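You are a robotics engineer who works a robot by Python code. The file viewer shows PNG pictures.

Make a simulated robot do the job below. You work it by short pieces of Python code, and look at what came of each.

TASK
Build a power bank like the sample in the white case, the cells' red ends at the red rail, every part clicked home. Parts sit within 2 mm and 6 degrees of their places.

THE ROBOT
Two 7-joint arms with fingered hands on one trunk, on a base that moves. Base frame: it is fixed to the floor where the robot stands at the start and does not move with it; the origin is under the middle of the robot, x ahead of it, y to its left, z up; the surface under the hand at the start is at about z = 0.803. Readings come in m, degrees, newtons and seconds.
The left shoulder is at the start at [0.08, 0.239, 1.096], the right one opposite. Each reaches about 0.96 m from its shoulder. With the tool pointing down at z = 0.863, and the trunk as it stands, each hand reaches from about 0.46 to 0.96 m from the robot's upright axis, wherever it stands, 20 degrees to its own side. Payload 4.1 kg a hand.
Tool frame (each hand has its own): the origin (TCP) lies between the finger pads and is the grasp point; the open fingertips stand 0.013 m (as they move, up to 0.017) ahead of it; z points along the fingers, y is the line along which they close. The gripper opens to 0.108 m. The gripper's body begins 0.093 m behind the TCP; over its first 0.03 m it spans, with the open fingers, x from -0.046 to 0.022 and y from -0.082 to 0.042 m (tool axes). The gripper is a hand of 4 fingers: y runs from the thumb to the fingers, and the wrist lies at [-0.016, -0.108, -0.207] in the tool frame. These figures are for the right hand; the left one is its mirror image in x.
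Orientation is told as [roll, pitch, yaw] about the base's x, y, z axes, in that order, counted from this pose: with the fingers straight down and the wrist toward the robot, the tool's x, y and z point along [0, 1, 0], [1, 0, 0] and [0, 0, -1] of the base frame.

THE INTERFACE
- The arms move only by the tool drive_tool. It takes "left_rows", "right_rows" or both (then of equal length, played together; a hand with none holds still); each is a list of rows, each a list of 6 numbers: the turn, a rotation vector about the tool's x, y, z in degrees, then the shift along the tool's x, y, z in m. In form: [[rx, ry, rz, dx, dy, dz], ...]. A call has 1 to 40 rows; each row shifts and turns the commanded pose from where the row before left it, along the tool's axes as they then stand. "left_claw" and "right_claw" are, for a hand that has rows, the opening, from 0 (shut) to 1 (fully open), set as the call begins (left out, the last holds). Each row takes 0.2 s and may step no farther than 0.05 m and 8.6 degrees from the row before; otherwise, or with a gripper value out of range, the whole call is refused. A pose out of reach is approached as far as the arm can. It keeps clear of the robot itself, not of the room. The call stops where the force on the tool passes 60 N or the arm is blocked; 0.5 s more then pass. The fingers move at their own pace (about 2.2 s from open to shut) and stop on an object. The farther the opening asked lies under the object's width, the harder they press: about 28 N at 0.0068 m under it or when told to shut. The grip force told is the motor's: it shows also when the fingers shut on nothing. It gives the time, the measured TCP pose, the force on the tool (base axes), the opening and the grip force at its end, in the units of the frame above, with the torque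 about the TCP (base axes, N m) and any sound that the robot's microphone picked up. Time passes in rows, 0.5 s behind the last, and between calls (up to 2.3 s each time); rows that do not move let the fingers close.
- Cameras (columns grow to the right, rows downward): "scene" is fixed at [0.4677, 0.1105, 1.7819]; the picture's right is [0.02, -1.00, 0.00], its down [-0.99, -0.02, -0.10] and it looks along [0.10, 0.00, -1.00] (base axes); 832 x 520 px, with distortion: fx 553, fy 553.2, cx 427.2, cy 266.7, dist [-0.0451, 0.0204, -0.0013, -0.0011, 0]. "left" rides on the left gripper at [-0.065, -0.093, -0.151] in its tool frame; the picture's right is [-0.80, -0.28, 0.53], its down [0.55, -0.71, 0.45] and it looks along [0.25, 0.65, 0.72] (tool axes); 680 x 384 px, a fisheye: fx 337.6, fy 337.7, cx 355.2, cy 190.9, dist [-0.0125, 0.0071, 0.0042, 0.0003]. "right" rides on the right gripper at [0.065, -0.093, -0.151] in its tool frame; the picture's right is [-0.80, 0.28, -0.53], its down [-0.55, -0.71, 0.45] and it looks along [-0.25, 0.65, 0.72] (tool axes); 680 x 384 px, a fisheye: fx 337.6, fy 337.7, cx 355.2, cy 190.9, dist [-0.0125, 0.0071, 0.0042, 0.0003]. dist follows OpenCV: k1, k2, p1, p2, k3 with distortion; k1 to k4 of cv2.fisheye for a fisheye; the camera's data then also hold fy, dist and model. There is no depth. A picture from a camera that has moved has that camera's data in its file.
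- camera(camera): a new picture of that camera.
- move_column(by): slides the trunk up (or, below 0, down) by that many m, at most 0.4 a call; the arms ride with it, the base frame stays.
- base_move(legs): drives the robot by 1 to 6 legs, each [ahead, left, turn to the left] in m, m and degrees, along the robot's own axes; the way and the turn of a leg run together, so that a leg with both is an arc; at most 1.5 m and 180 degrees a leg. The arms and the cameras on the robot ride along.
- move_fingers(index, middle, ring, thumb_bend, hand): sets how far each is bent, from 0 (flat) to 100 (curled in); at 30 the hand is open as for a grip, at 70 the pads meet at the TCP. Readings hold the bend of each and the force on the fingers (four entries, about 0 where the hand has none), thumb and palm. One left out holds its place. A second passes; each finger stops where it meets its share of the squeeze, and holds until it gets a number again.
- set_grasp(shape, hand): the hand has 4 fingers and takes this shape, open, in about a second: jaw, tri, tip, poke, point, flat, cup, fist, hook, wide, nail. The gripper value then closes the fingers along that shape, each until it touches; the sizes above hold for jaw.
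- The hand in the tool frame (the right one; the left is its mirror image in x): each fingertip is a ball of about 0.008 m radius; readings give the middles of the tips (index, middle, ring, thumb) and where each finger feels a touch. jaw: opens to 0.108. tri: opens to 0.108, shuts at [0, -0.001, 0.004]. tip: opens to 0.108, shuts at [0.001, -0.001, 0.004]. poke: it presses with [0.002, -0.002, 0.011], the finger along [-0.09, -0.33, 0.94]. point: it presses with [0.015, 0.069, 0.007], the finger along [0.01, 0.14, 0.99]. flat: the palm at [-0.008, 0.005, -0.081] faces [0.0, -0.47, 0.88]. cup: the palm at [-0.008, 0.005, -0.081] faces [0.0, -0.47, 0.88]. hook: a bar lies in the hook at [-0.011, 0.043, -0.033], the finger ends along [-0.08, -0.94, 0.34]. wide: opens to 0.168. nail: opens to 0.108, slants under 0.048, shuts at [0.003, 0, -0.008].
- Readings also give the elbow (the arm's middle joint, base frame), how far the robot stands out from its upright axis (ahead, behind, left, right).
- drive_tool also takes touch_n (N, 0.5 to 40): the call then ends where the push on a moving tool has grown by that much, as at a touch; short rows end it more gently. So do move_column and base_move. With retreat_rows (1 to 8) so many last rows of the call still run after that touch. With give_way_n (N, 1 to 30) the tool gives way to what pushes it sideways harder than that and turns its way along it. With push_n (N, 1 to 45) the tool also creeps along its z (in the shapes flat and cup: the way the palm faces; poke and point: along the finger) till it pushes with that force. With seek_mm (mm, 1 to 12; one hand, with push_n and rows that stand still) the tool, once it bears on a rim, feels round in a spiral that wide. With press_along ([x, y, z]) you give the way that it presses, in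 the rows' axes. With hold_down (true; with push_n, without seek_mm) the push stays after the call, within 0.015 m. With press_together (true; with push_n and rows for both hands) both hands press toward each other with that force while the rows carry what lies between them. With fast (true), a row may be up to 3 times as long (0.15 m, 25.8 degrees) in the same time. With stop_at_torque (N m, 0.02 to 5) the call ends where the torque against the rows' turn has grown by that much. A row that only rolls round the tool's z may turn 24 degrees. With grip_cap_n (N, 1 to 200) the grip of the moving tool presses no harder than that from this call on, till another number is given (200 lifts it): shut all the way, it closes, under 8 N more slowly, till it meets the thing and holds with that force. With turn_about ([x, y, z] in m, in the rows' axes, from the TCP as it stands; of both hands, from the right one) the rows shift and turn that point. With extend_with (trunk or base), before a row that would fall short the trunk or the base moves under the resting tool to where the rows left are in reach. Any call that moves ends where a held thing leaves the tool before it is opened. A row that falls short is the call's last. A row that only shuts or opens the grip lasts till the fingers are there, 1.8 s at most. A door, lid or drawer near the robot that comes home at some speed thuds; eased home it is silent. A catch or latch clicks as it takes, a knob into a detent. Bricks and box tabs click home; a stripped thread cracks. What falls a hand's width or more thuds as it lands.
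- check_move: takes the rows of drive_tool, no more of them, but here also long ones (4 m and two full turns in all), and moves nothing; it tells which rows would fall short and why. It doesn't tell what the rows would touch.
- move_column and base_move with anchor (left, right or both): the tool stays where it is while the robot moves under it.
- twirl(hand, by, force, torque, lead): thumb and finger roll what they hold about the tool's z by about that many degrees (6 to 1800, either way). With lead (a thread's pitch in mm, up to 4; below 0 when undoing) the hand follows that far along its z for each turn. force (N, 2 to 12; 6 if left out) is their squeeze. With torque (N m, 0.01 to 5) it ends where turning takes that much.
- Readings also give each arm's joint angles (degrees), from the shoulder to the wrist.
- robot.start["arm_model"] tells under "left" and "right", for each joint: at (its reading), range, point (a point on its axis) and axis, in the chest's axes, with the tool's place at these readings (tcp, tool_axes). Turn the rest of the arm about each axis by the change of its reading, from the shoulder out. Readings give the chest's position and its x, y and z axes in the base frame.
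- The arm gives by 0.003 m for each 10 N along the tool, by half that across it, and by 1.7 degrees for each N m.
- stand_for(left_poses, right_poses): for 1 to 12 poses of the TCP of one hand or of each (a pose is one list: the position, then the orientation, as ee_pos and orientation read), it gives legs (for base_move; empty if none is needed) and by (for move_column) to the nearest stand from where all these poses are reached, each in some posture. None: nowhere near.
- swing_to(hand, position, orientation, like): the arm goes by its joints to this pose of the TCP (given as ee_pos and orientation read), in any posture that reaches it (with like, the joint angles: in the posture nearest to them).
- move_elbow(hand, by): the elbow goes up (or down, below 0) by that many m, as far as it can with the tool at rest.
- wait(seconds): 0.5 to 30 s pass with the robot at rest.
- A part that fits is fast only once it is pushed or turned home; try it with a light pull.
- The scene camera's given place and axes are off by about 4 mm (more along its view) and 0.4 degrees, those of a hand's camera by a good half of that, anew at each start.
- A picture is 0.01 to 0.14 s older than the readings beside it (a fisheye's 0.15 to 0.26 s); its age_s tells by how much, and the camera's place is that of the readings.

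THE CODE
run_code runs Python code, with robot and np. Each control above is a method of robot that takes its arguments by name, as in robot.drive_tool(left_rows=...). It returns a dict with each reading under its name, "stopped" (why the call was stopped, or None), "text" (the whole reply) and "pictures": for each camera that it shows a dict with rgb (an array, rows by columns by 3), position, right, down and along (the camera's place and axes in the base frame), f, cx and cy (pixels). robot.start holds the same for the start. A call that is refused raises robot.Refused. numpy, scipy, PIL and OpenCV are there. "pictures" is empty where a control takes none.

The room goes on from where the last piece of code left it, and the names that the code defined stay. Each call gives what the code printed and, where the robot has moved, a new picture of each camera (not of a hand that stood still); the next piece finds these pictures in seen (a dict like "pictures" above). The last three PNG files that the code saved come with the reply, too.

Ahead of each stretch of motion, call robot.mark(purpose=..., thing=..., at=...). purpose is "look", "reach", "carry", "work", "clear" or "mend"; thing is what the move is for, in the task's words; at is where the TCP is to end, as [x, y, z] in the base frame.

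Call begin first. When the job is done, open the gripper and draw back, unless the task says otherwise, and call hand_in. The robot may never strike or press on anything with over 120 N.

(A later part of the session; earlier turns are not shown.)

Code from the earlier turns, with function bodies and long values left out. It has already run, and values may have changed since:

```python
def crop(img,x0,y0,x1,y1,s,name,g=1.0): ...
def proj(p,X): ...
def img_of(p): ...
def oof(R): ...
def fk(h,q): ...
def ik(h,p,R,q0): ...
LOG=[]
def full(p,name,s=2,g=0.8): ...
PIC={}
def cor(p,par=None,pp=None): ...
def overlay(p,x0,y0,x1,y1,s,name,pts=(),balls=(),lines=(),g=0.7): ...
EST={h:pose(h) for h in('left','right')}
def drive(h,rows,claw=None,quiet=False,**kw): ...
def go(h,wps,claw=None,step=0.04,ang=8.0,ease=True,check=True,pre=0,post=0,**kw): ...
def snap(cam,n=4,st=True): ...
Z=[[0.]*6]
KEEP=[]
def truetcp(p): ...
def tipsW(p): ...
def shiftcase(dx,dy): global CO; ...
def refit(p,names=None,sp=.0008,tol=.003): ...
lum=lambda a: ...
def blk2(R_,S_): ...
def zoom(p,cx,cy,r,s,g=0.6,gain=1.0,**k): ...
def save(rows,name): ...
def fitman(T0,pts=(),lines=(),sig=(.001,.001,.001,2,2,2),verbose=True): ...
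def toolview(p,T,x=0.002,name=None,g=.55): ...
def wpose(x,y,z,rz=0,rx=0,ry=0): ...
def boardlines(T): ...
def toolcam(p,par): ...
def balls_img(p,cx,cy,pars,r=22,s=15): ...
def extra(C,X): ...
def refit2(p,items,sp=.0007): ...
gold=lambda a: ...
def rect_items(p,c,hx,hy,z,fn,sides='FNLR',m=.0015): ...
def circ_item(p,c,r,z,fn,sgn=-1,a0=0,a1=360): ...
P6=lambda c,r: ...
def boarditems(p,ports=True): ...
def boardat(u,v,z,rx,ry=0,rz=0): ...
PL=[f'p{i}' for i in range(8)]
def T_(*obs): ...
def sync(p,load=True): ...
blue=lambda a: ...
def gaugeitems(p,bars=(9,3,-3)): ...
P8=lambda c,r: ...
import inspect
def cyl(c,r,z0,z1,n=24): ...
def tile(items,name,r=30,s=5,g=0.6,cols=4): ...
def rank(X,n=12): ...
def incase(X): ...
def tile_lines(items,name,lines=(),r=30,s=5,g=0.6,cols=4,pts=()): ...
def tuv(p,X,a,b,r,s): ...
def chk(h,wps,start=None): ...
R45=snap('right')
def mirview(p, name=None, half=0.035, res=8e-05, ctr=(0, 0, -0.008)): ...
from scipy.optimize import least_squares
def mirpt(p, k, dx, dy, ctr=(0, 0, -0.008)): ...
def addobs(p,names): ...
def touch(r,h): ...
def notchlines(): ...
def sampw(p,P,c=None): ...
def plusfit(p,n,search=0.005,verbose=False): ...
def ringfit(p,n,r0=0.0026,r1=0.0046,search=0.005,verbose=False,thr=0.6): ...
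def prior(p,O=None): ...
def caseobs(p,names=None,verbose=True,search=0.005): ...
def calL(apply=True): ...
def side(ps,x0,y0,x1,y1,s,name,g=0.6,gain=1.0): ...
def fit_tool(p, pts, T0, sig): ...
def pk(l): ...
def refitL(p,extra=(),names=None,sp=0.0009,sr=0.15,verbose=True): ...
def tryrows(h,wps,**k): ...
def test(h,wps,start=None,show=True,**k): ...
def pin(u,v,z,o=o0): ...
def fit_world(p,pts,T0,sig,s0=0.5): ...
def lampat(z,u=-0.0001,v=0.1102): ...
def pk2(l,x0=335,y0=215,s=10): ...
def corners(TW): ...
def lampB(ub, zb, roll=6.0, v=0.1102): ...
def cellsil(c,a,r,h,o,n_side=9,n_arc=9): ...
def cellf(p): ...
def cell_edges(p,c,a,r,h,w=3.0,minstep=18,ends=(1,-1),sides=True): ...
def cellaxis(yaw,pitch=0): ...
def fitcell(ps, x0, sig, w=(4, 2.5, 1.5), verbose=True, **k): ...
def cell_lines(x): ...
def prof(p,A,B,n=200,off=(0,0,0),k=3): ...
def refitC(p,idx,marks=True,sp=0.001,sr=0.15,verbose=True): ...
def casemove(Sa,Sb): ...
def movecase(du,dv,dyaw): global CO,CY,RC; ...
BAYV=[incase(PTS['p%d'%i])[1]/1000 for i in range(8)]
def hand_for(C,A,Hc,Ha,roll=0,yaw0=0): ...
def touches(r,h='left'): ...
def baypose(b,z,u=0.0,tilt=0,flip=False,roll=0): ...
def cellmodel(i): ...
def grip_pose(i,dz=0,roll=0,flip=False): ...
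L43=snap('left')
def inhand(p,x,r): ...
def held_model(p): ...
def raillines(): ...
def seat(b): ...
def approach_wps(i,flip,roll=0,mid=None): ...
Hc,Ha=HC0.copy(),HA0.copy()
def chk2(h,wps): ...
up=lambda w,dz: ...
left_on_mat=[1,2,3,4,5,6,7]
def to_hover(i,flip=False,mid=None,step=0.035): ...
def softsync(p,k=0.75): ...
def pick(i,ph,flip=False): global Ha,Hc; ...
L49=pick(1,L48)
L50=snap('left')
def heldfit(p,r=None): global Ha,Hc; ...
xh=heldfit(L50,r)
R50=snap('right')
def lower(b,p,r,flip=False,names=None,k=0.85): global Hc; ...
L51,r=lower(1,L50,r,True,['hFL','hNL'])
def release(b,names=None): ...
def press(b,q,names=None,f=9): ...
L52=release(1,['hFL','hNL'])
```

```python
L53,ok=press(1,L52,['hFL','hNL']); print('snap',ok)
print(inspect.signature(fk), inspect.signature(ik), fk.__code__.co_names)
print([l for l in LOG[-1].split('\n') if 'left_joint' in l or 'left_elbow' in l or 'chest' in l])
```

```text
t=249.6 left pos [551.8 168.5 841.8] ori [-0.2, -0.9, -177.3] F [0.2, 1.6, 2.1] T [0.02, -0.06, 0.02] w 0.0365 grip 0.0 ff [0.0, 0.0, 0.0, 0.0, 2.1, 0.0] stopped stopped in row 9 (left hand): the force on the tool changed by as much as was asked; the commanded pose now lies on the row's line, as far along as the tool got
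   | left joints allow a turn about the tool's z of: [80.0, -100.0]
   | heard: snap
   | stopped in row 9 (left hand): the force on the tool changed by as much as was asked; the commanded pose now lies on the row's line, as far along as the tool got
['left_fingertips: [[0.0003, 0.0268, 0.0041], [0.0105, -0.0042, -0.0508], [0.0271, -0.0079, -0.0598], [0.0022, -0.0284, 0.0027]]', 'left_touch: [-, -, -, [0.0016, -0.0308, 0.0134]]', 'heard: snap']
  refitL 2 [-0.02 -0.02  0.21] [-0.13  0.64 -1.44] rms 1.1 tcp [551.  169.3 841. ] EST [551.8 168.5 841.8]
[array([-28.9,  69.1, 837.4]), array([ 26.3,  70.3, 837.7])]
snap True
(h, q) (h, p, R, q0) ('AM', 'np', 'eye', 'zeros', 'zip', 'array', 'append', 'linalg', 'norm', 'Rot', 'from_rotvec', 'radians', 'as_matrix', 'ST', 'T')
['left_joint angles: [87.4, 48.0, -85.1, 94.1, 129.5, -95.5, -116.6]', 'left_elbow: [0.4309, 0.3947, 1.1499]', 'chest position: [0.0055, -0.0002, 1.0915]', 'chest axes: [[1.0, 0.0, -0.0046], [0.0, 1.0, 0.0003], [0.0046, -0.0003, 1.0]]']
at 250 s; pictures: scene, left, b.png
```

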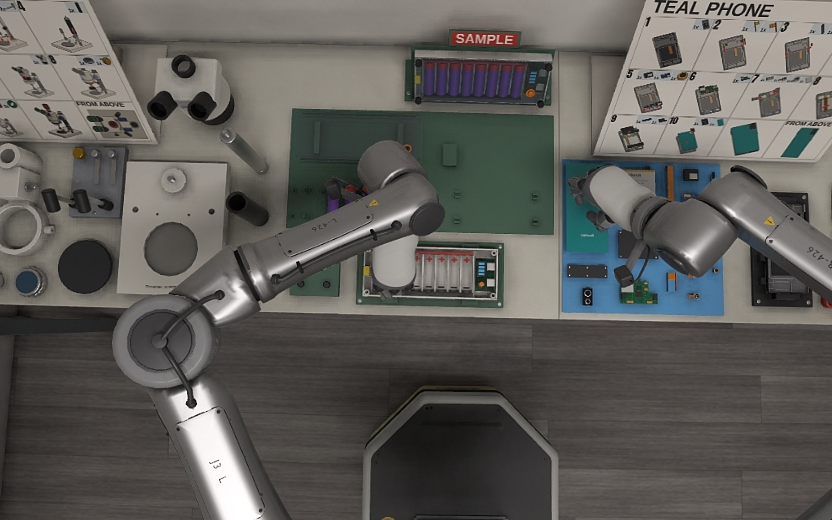

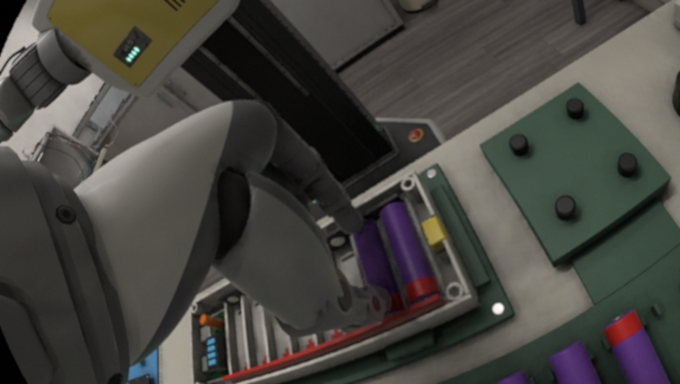

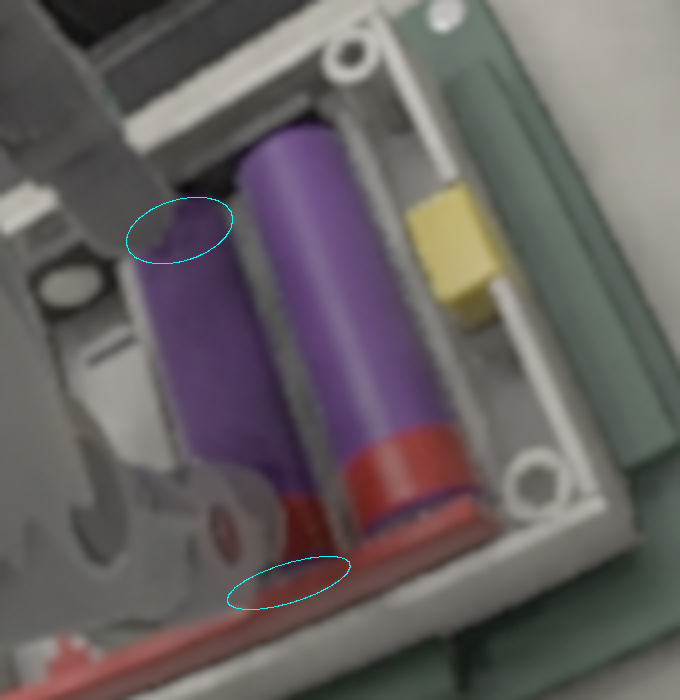

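```python
sync(L53)
L54=to_hover(2,flip=True)
print([l for l in LOG[-1].split('\n') if 'left_joint' in l or 'left_elbow' in l])
full(L54,'b.png',s=2)
```

```text
t=252.8 left pos [674.4 274.1 833.6] ori [-0.1, -1.9, -177.8] F [0.2, -0.2, -0.7] T [0.0, 0.01, 0.01] w 0.0768 grip 0.0 ff [0.0, 0.0, 0.0, 0.0, 0.0, 0.0] stopped None
   | left joints allow a turn about the tool's z of: [40.0, -130.0]
  refitC [8, 4, 3, 14] 0 [-0.03  0.   -0.01] [-0.49  0.04  1.07] rms 0.2 tcp [673.2 274.2 835.1] EST [673.5 274.9 837.2]
tips rel cell [[-44.8, -0.6, 18.3], [45.1, -1.8, 17.6]]
['left_joint angles: [84.8, 38.4, -84.4, 52.8, 120.2, -113.5, -144.7]', 'left_elbow: [0.4586, 0.3463, 1.1117]']
at 253 s; pictures: scene, left, a.png, b.png
```

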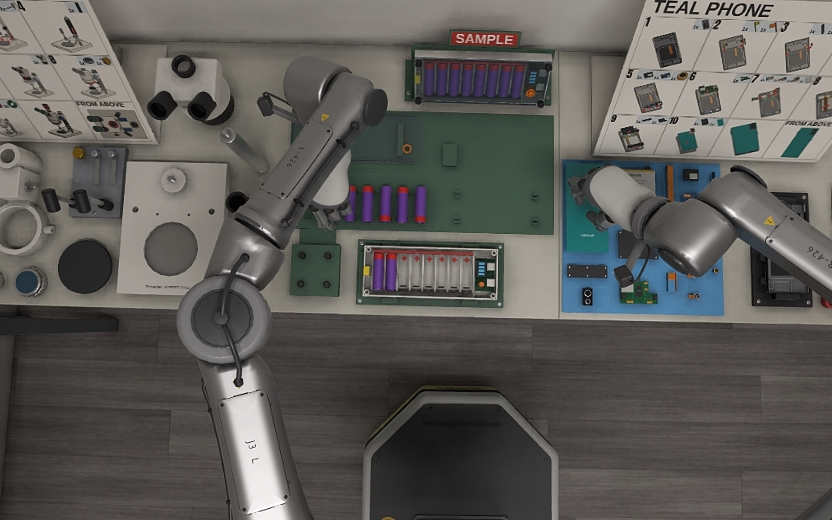

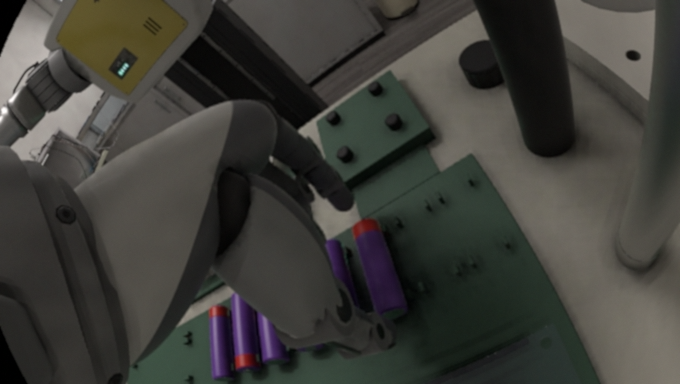

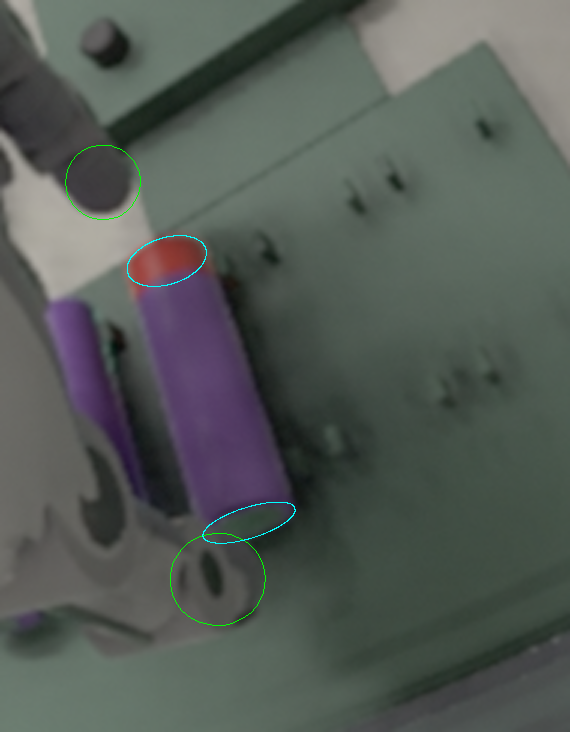

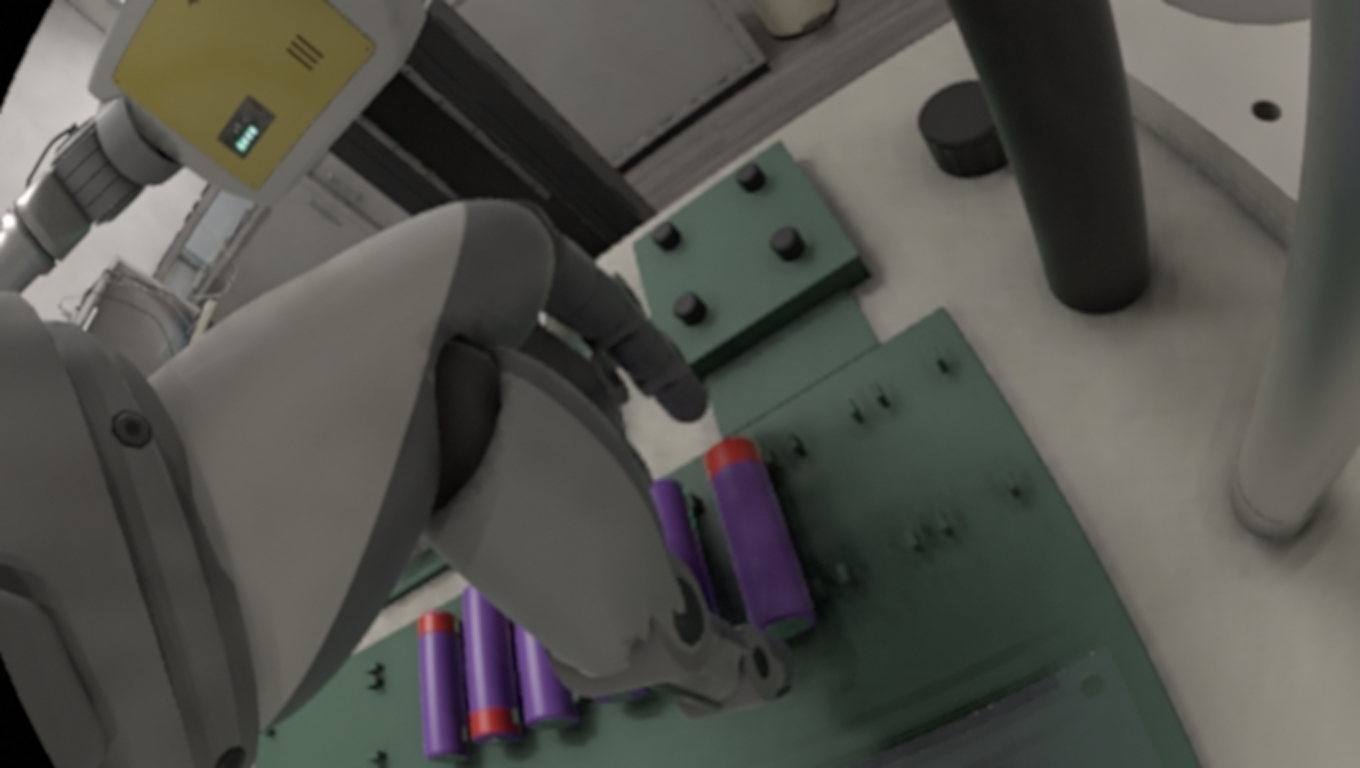

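```python
def pick(i,ph,flip=False):
    global Hc,Ha
    softsync(ph)
    r=go('left',[grip_pose(i,0,0,flip)],step=0.007,touch_n=5)
    if r['stopped']: raise RuntimeError('touch on descent')
    r=drive('left',Z,claw=0.0,grip_cap_n=10); touch(r,'left')
    p=snap('left'); others=[k for k in left_on_mat if k!=i]
    refitC(p,left_on_mat if (flip or len(others)<2) else others); tw=tipsW(p)
    xc=fitcell([p],cellmodel(i),[0.002,0.0007,0.0002,0.02,0.002,0.0002,0.0001],ends=(-1,) if flip else (1,),w=(4,2))
    print('tips rel cell',((tw[[0,3]]-xc[:3])*1000).round(1).tolist())
    Hc,Ha=inhand(p,xc,r)
    overlay(p,310,140,500,384,3,'a.png',lines=cell_lines(xc),balls=[(tw[0],0.008),(tw[3],0.008)],g=0.6)
    return p
L55=pick(2,L54,True)
side([L43,L49,L55],330,195,420,330,4,'b.png')
```

```text
t=254.6 left pos [674.2 273.8 822. ] ori [0.1, -1.4, -177.8] F [-0.3, -0.1, -0.3] T [-0.01, 0.05, 0.01] w 0.0768 grip 0.1 ff [0.0, 0.0, 0.0, 0.0, 0.0, 0.0] stopped None
   | left joints allow a turn about the tool's z of: [40.0, -130.0]
t=256.1 left pos [674.  273.7 822.5] ori [0.0, -1.6, -177.8] F [0.9, 0.4, 1.8] T [-0.04, 0.08, 0.03] w 0.0613 grip 9.7 ff [9.0, 0.0, 0.0, 0.0, 8.0, 0.0] stopped None
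   | left joints allow a turn about the tool's z of: [40.0, -130.0]
['left_fingertips: [[-0.0003, 0.0362, 0.0057], [0.0097, -0.0042, -0.0567], [0.0268, -0.0074, -0.0649], [0.0043, -0.039, 0.003]]', 'left_touch: [[0.0007, 0.0315, 0.0065], -, -, [0.0036, -0.0333, 0.0032]]']
  refitC [10, 1, 2, 13] 0 [0.1  0.01 0.12] [-1.14  0.59  0.42] rms 0.45 tcp [672.3 274.4 823. ] EST [673.5 274.9 821.2]
[674.4 273.1 813.3] yaw [-0.63  0.  ] D,L [17.94 63.  ] n [10] rms px 0.28
tips rel cell [[-37.5, -0.3, 6.7], [37.0, -1.5, 5.7]]
Hc [ 1.3 -2.3  9.7] mid y -1.35 Ha [-0.051  0.998  0.026]
at 257 s; pictures: scene, left, a.png, b.png
```

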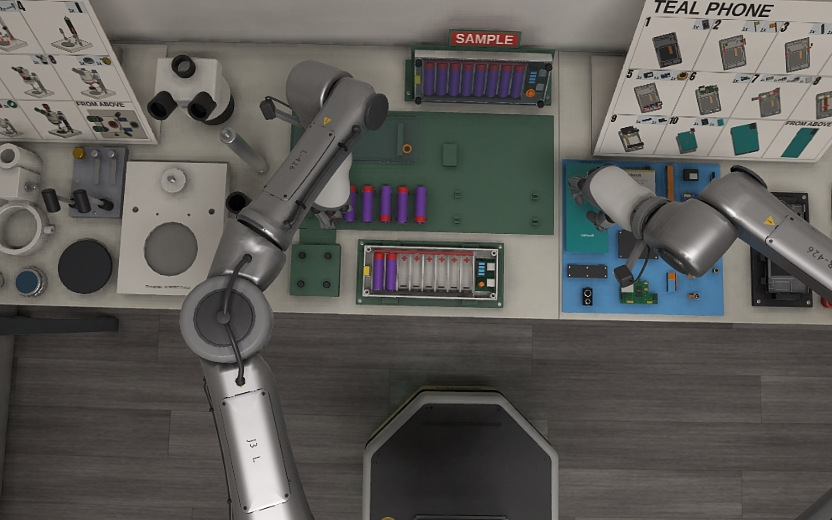

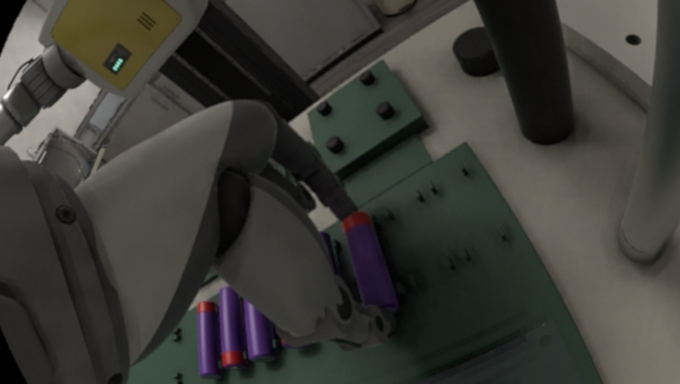

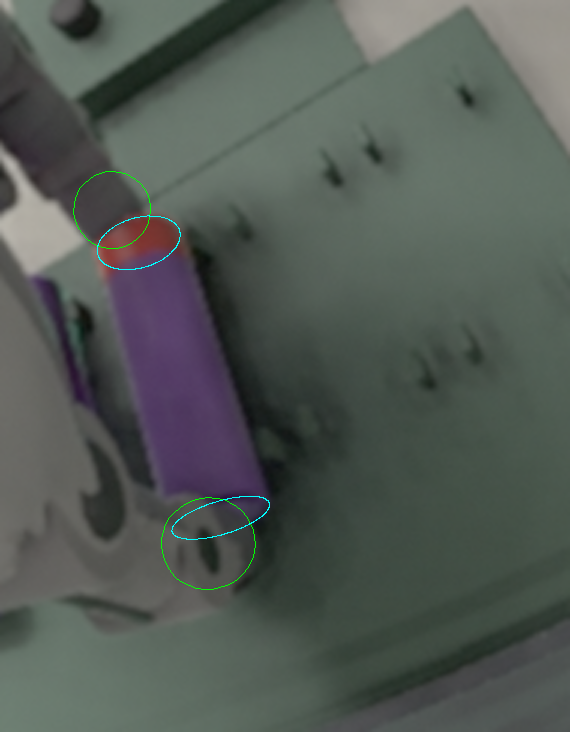

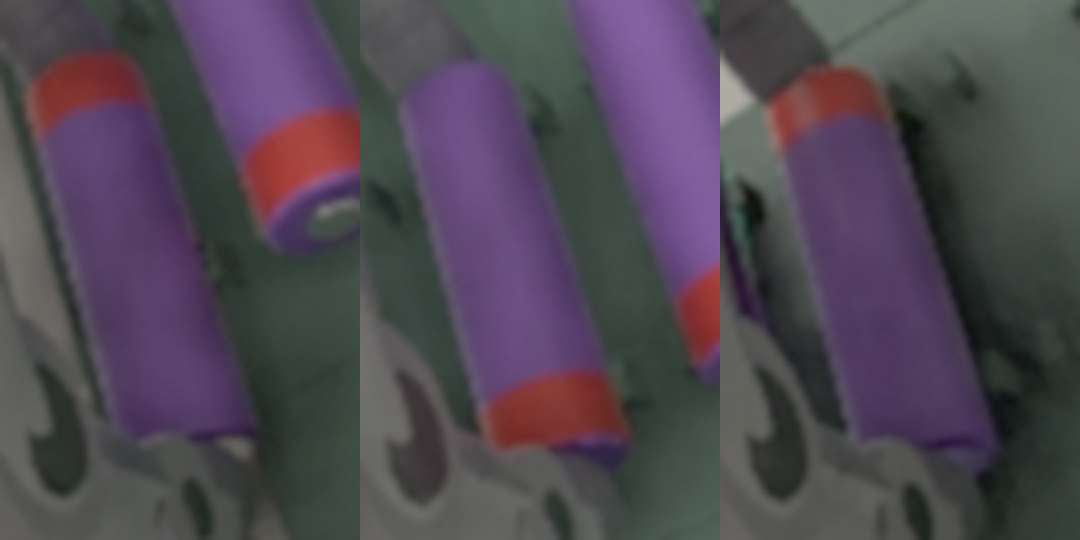

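```python
r=drive('left',[[0,0,0,0,0,0.0],[0,0,0,0.0004,-0.0005,0.0017]],claw=0.61)
r=drive('left',Z,claw=0.0,grip_cap_n=10); touch(r,'left')
p=snap('left'); refitC(p,left_on_mat); tw=tipsW(p)
xc=fitcell([p],cellmodel(2),[0.002,0.0007,0.0002,0.02,0.002,0.0002,0.0001],ends=(-1,),w=(4,2))
print('tips rel cell',((tw[[0,3]]-xc[:3])*1000).round(1).tolist())
Hc,Ha=inhand(p,xc,r); L56=p
side([L43,L49,L56],330,195,420,330,4,'b.png')
```

```text
t=257.6 left pos [674.6 273.  820.2] ori [0.0, -1.6, -177.8] F [0.3, 0.1, 0.5] T [0.01, 0.01, 0.0] w 0.0672 grip 0.1 ff [0.2, 0.1, 0.0, 0.0, 0.1, 0.0] stopped None
   | left joints allow a turn about the tool's z of: [40.0, -130.0]
t=258.7 left pos [675.4 273.5 821.5] ori [0.0, -1.6, -177.8] F [0.4, -0.5, 0.8] T [-0.03, 0.02, 0.05] w 0.0619 grip 10.0 ff [8.2, 0.1, 0.0, 0.0, 8.8, 0.2] stopped None
   | left joints allow a turn about the tool's z of: [40.0, -130.0]
['left_fingertips: [[0.0001, 0.0353, 0.0039], [0.0092, -0.0043, -0.0568], [0.0266, -0.0066, -0.0641], [0.0042, -0.0396, 0.0032]]', 'left_touch: [[-0.0005, 0.0301, 0.0058], -, -, [0.0038, -0.034, 0.0026]]']
  refitC [9, 2, 13] 0 [0.27 0.02 0.25] [-2.15  0.53  0.35] rms 0.59 tcp [672.5 274.2 822.3] EST [674.  274.5 819.5]
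[674.7 273.3 813.3] yaw [-1.08  0.  ] D,L [17.94 63.  ] n [9] rms px 0.2
tips rel cell [[-37.5, -0.6, 6.0], [38.7, -1.2, 4.4]]
Hc [ 1.1 -2.4  8.9] mid y -2.35 Ha [-0.061  0.998  0.027]
at 259 s; pictures: scene, b.png
```

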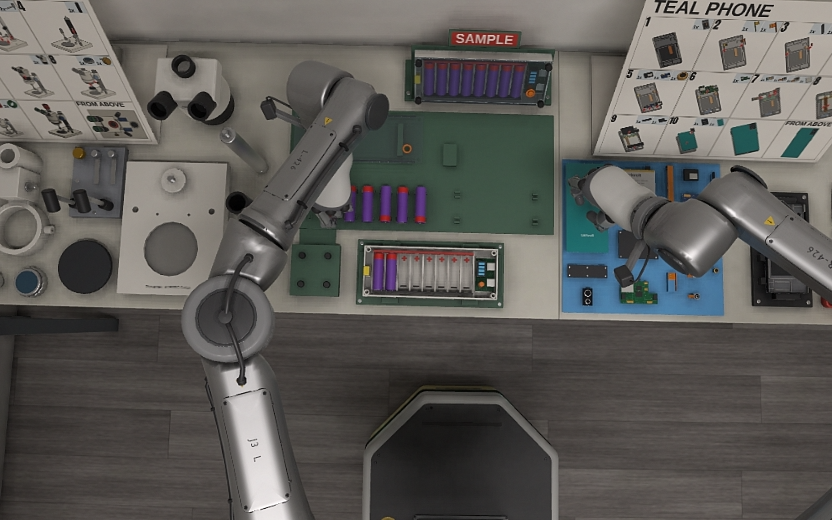

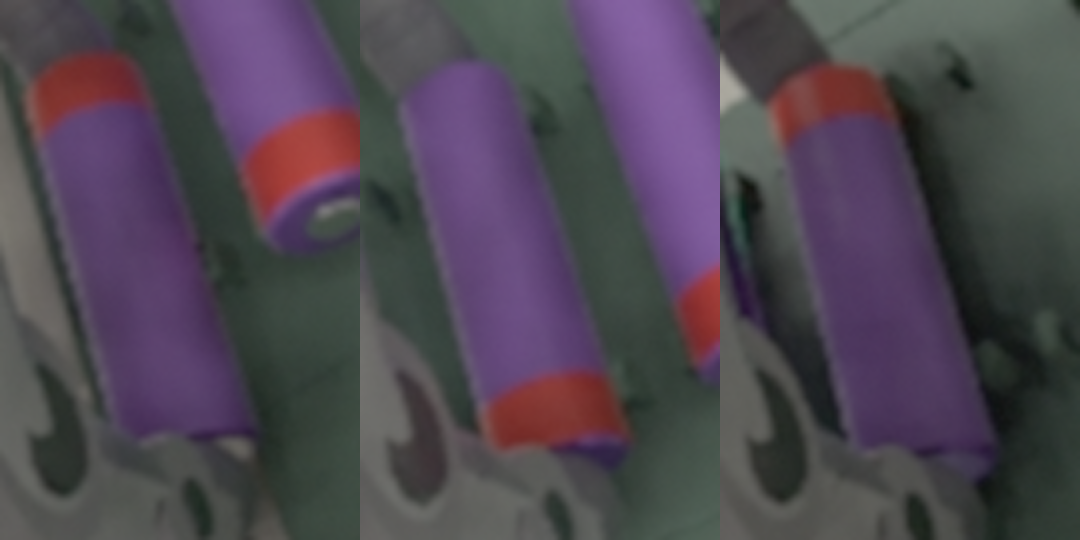

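```python
left_on_mat.remove(2)
def carry(b,mid,flip=False,step=0.03):
    p0=EST['left'][0].copy(); o0=tuple(oof(EST['left'][1])); hv=baypose(b,0.8408,flip=flip)
    robot.mark(purpose='carry',thing='cell',at=[float(x) for x in baypose(b,0.834,flip=flip)[0]])
    d=hv[0]-p0; d[2]=0; d/=np.linalg.norm(d)
    wps=[(p0+[0,0,0.016],o0),(p0+0.014*d+[0,0,0.042],o0)]+mid+[(hv[0]-0.004*d+[0,0,0.015],hv[1]),hv]
    r=go('left',wps,step=step,ang=8.3); touch(r,'left')
    if r['stopped']: raise RuntimeError('stopped')
    names=['hFL','hNL'] if flip else PL[b+1:]+['hFR','hNR']
    p=snap('left'); refitL(p,names=names)
    xh=heldfit(p,r); print('cell',incase(xh[:3]).round(1),'bay',round(BAYV[b]*1000,1),np.degrees(xh[3:5]).round(2))
    overlay(p,320,170,490,345,4,'a.png',lines=cell_lines(xh)+raillines(),g=0.6)
    return p,r,names
L57,r,names=carry(2,[((0.625,0.22,0.872),(0,-1.5,-120)),((0.585,0.175,0.872),(0,-1.5,-60))])
```

```text
t=265.1 left pos [554.7 144.6 849.3] ori [-0.2, -1.5, 2.8] F [-0.5, -0.8, 0.2] T [0.01, 0.01, 0.01] w 0.061 grip 9.8 ff [8.3, 0.1, 0.1, 0.0, 8.3, 0.1] stopped None
   | left joints allow a turn about the tool's z of: [70.0, -70.0]
['left_fingertips: [[0.0003, 0.0347, 0.0035], [0.0091, -0.0021, -0.0636], [0.0266, -0.0043, -0.0708], [0.0044, -0.0399, 0.0025]]', 'left_touch: [[0.0006, 0.0292, 0.005], -, -, [0.0044, -0.0347, 0.0031]]']
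  refitL 7 [ 0.01 -0.02  0.01] [ 0.24  0.09 -0.2 ] rms 0.16 tcp [556.2 143.5 849.5] EST [555.  144.5 849.8]
tips mid y -2.6 touch mid -2.75 Hc [ 1.07 -2.35  8.92]
cell [  1.2  46.1 840.5] bay 47.1 [-0.72 -0.2 ]
at 266 s; pictures: scene, left, a.png
```

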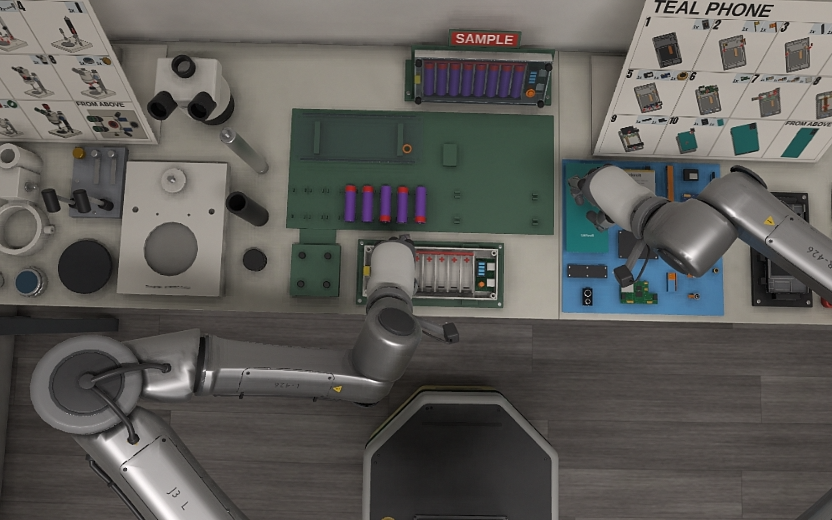

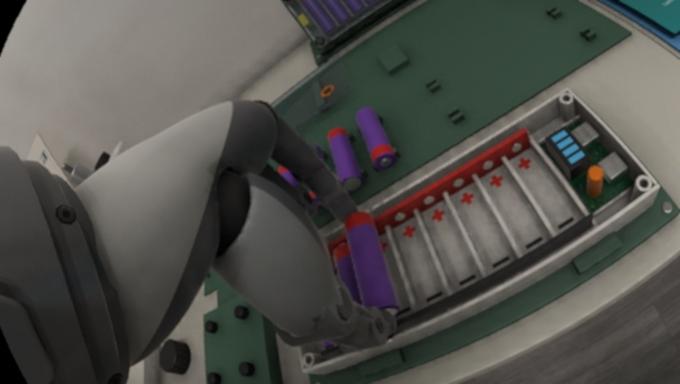

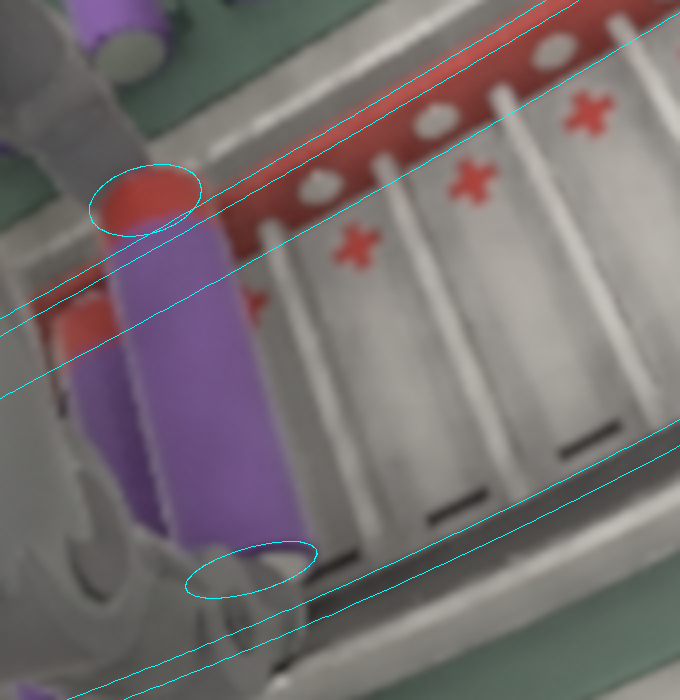

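```python
Hc[0]-=0.0004; Ha=Ha+[-0.012,0,0]; Ha/=np.linalg.norm(Ha)
L58,r=lower(2,L57,r,False,names)
```

```text
t=267.3 left pos [554.2 146.3 842.6] ori [0.3, -1.6, 3.5] F [0.2, -0.3, 0.0] T [-0.01, 0.01, -0.02] w 0.0605 grip 9.5 ff [8.8, 0.0, 0.1, 0.0, 8.9, 0.0] stopped stopped in row 6 (left hand): the force on the tool changed by as much as was asked; the commanded pose now lies on the row's line, as far along as the tool got
   | left joints allow a turn about the tool's z of: [80.0, -70.0]
   | stopped in row 6 (left hand): the force on the tool changed by as much as was asked; the commanded pose now lies on the row's line, as far along as the tool got
['left_fingertips: [[0.0003, 0.0347, 0.0035], [0.0091, -0.0021, -0.0636], [0.0266, -0.0043, -0.0708], [0.0044, -0.0399, 0.0025]]', 'left_touch: [[0.0008, 0.0293, 0.0049], -, -, [0.0043, -0.0348, 0.0035]]']
  refitL 7 [-0.09 -0.02  0.01] [-0.16 -1.69  0.3 ] rms 0.18 tcp [555.3 143.4 843.3] EST [554.2 146.3 842.6]
cell [  0.   45.6 834.3] bay 47.1 [array([ 37.2,  48. , 840.7]), array([-37.5,  46.5, 839.8])]
at 268 s; pictures: scene, left, a.png, b.png
```

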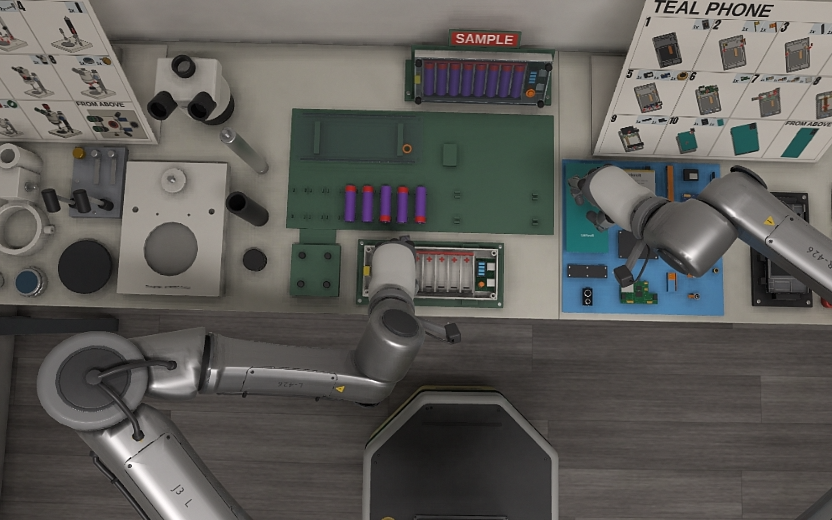

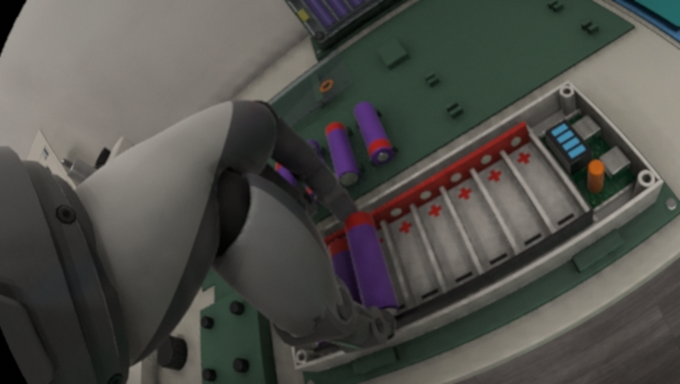

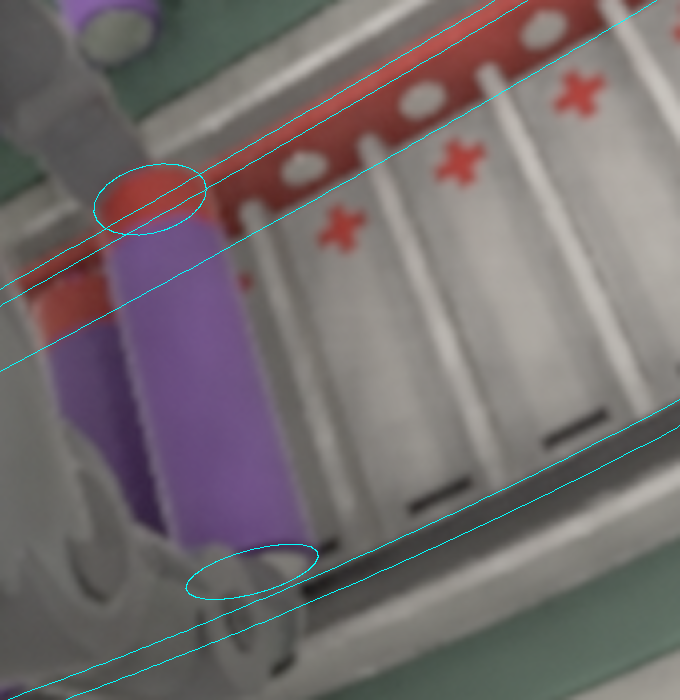

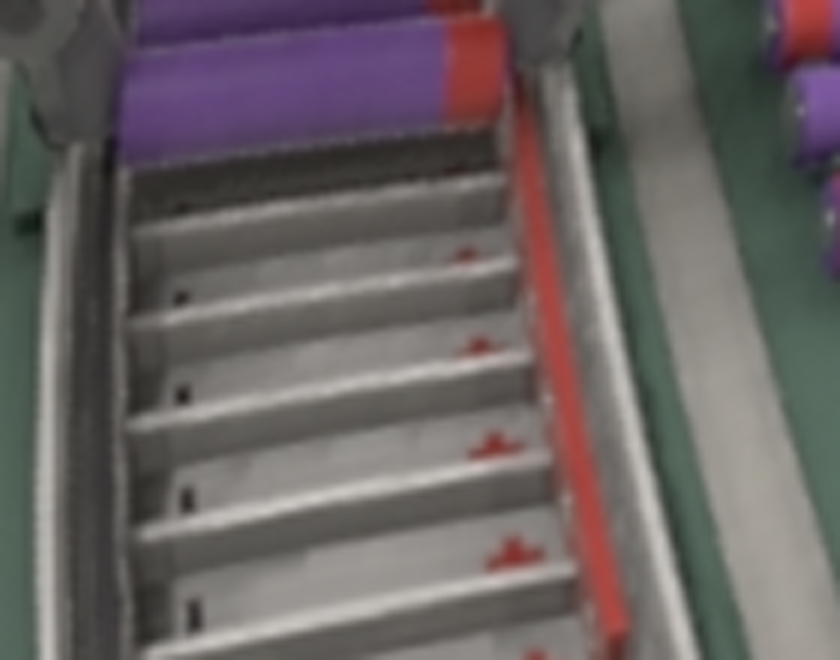

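```python
def refitR(p,verbose=True):
    PIC[id(p)]=PIC[id(R45)].copy(); KEEP.append(p); pr=PIC[id(p)].copy()
    oo=caseobs(p,['hFR','hNR','p7'],verbose=verbose,search=0.003)
    X=np.array([o[1] for o in oo]); UV=np.array([o[2] for o in oo]); S=np.array([o[3] for o in oo])[:,None]
    fun=lambda d: np.r_[((proj(cor(p,None,pr+d),X)-UV)/S).ravel(),d[:3]/np.radians(0.2),d[3:]/0.001]
    s=least_squares(fun,np.zeros(6),x_scale=1e-3); PIC[id(p)]=pr+s.x
R51=snap('right'); refitR(R51)
xh=held_model(L58)
xf=fitcell([L58,R51],xh,[0.002,0.002,0.002,0.03,0.03,0.0002,0.0001],ends=(),w=(3,2)); print(incase(xf[:3]))
overlay(R51,30,0,150,60,11,'a.png',lines=cell_lines(xf)+raillines(),g=0.7)
```

```text
hFR -0.31 -2.27 0.97; hNR 1.0 -2.3 0.99; p7 no 0.87151515

[552.8 143.9 834.3] yaw [-0.69 -0.03] D,L [18. 63.] n [] rms px nan
[  0.027   45.5672 834.3279]
at 269 s; pictures: scene, a.png
```

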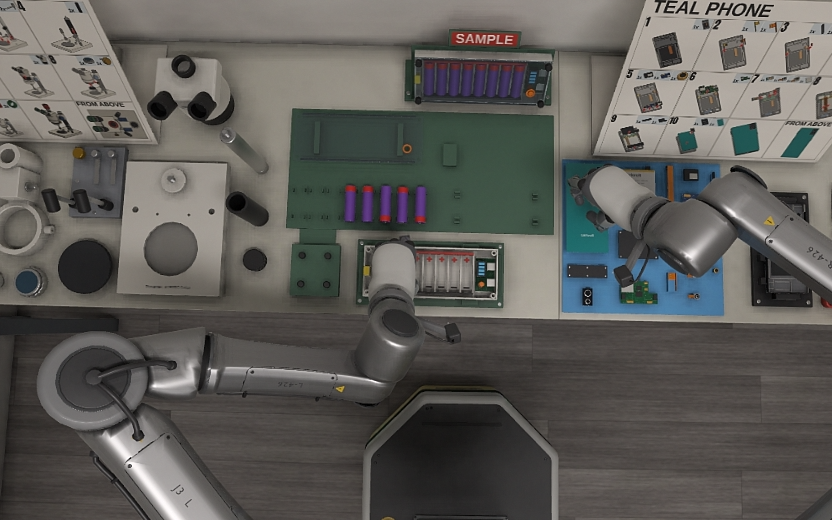

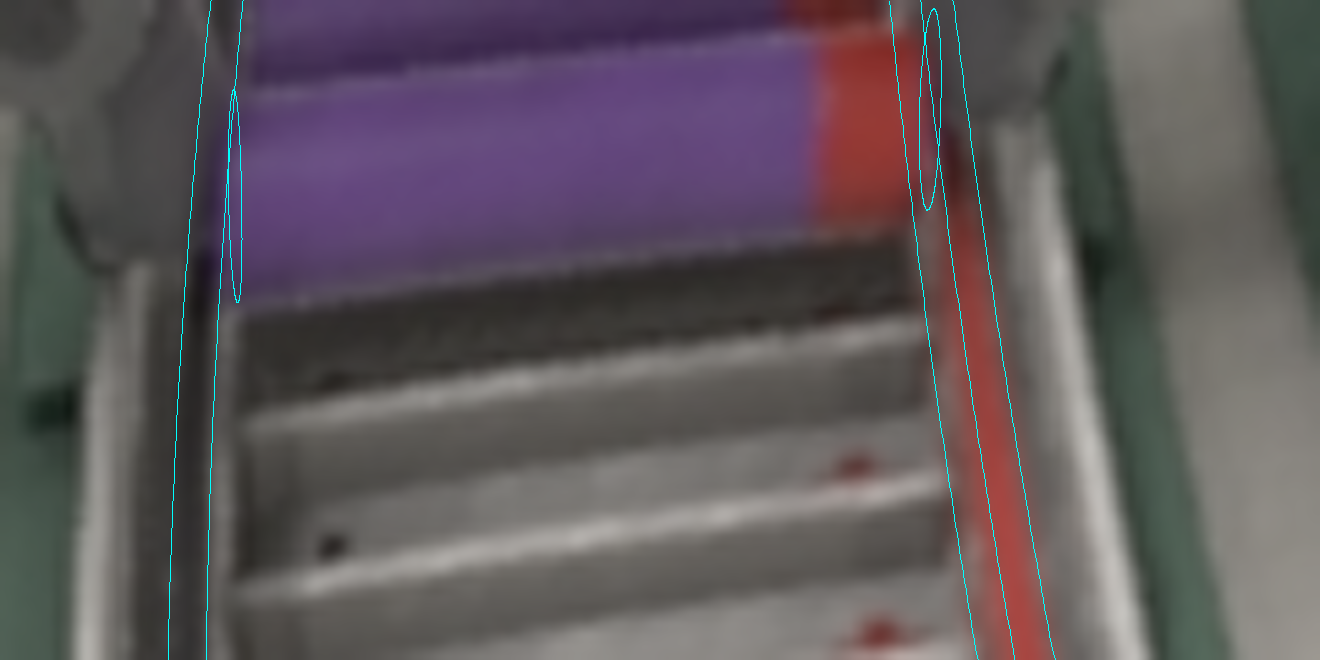

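```python
L59=release(2,names)
```

```text
t=270.4 left pos [554.2 145.6 843. ] ori [0.3, -1.7, 3.5] F [-0.6, 0.4, 0.2] T [-0.02, -0.02, 0.0] w 0.0733 grip 0.0 ff [0.1, 0.1, 0.1, 0.0, 0.1, 0.1] stopped None
   | left joints allow a turn about the tool's z of: [80.0, -70.0]
  refitL 7 [-0.08 -0.04  0.03] [-0.02 -0.07  1.06] rms 0.22 tcp [555.3 144.2 844.5] EST [554.2 146.3 843.6]
at 271 s; pictures: scene, left, a.png
```

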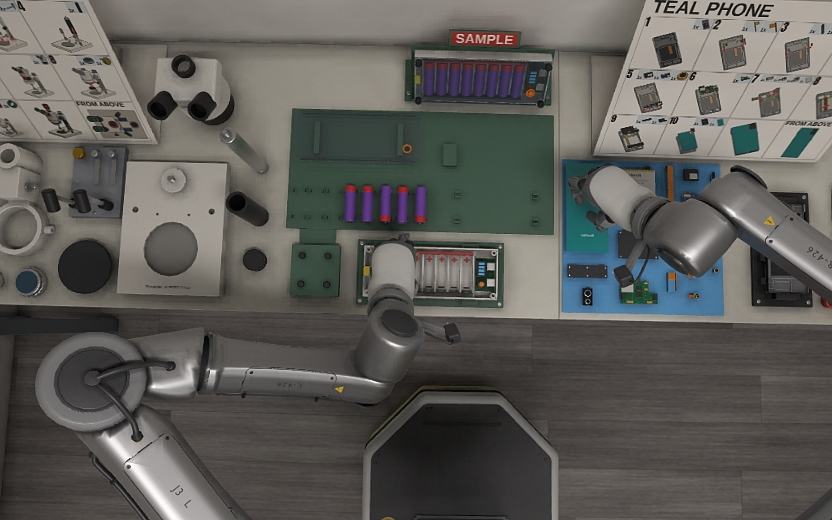

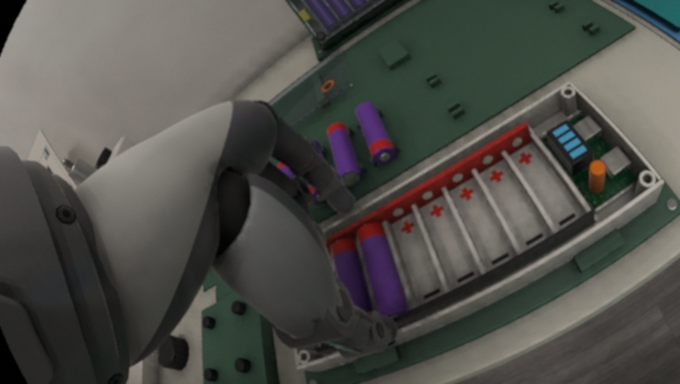

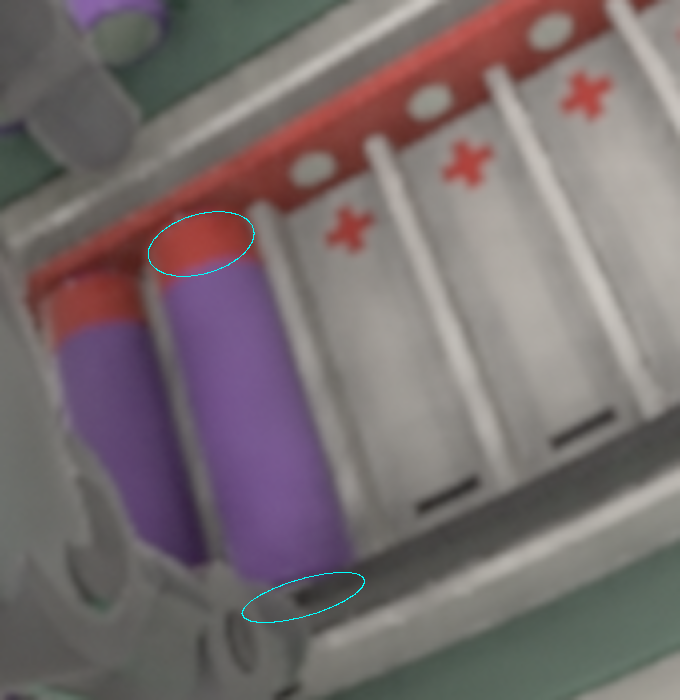

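```python
L60,ok=press(2,L59,names); print('snap',ok)
if ok:
    sync(L60); L61=to_hover(3)
```

```text
t=274.3 left pos [554.4 145.  841.7] ori [0.3, -1.6, 3.5] F [-0.8, 0.3, 0.1] T [0.0, 0.04, -0.01] w 0.0368 grip 0.1 ff [0.1, 0.1, 0.1, 0.0, 0.8, 0.1] stopped stopped in row 9 (left hand): the force on the tool changed by as much as was asked; the commanded pose now lies on the row's line, as far along as the tool got
   | left joints allow a turn about the tool's z of: [80.0, -70.0]
   | heard: snap
   | stopped in row 9 (left hand): the force on the tool changed by as much as was asked; the commanded pose now lies on the row's line, as far along as the tool got
['left_fingertips: [[0.0001, 0.0259, 0.0037], [0.0102, -0.0034, -0.0503], [0.0264, -0.0081, -0.0592], [0.0023, -0.0277, 0.0024]]', 'left_touch: [-, -, -, [0.0, -0.0295, 0.0129]]', 'heard: snap']
  refitL 7 [-0.03  0.    0.03] [-0.64 -0.46 -0.27] rms 0.2 tcp [555.  143.3 841.5] EST [554.4 145.  841.7]
[array([ 28.1,  47. , 838.5]), array([-25.7,  44.6, 838.6])]
snap True
t=276.7 left pos [673.4 242.6 837.7] ori [-0.1, -1.7, 2.4] F [-0.2, 0.5, 0.2] T [-0.02, 0.04, 0.01] w 0.0744 grip 0.0 ff [0.0, 0.0, 0.1, 0.0, 0.1, 0.0] stopped None
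   | left joints allow a turn about the tool's z of: [40.0, -100.0]
  refitC [25, 27, 27, 27, 21] 1 [-0.04 -0.01 -0.04] [-0.46 -0.14 -0.01] rms 0.3 tcp [673.3 240.7 837. ] EST [673.3 240.2 837.2]
tips rel cell [[44.2, 0.3, 21.1], [-45.0, 1.8, 19.8]]
at 277 s; pictures: scene, left, b.png, a.png
```

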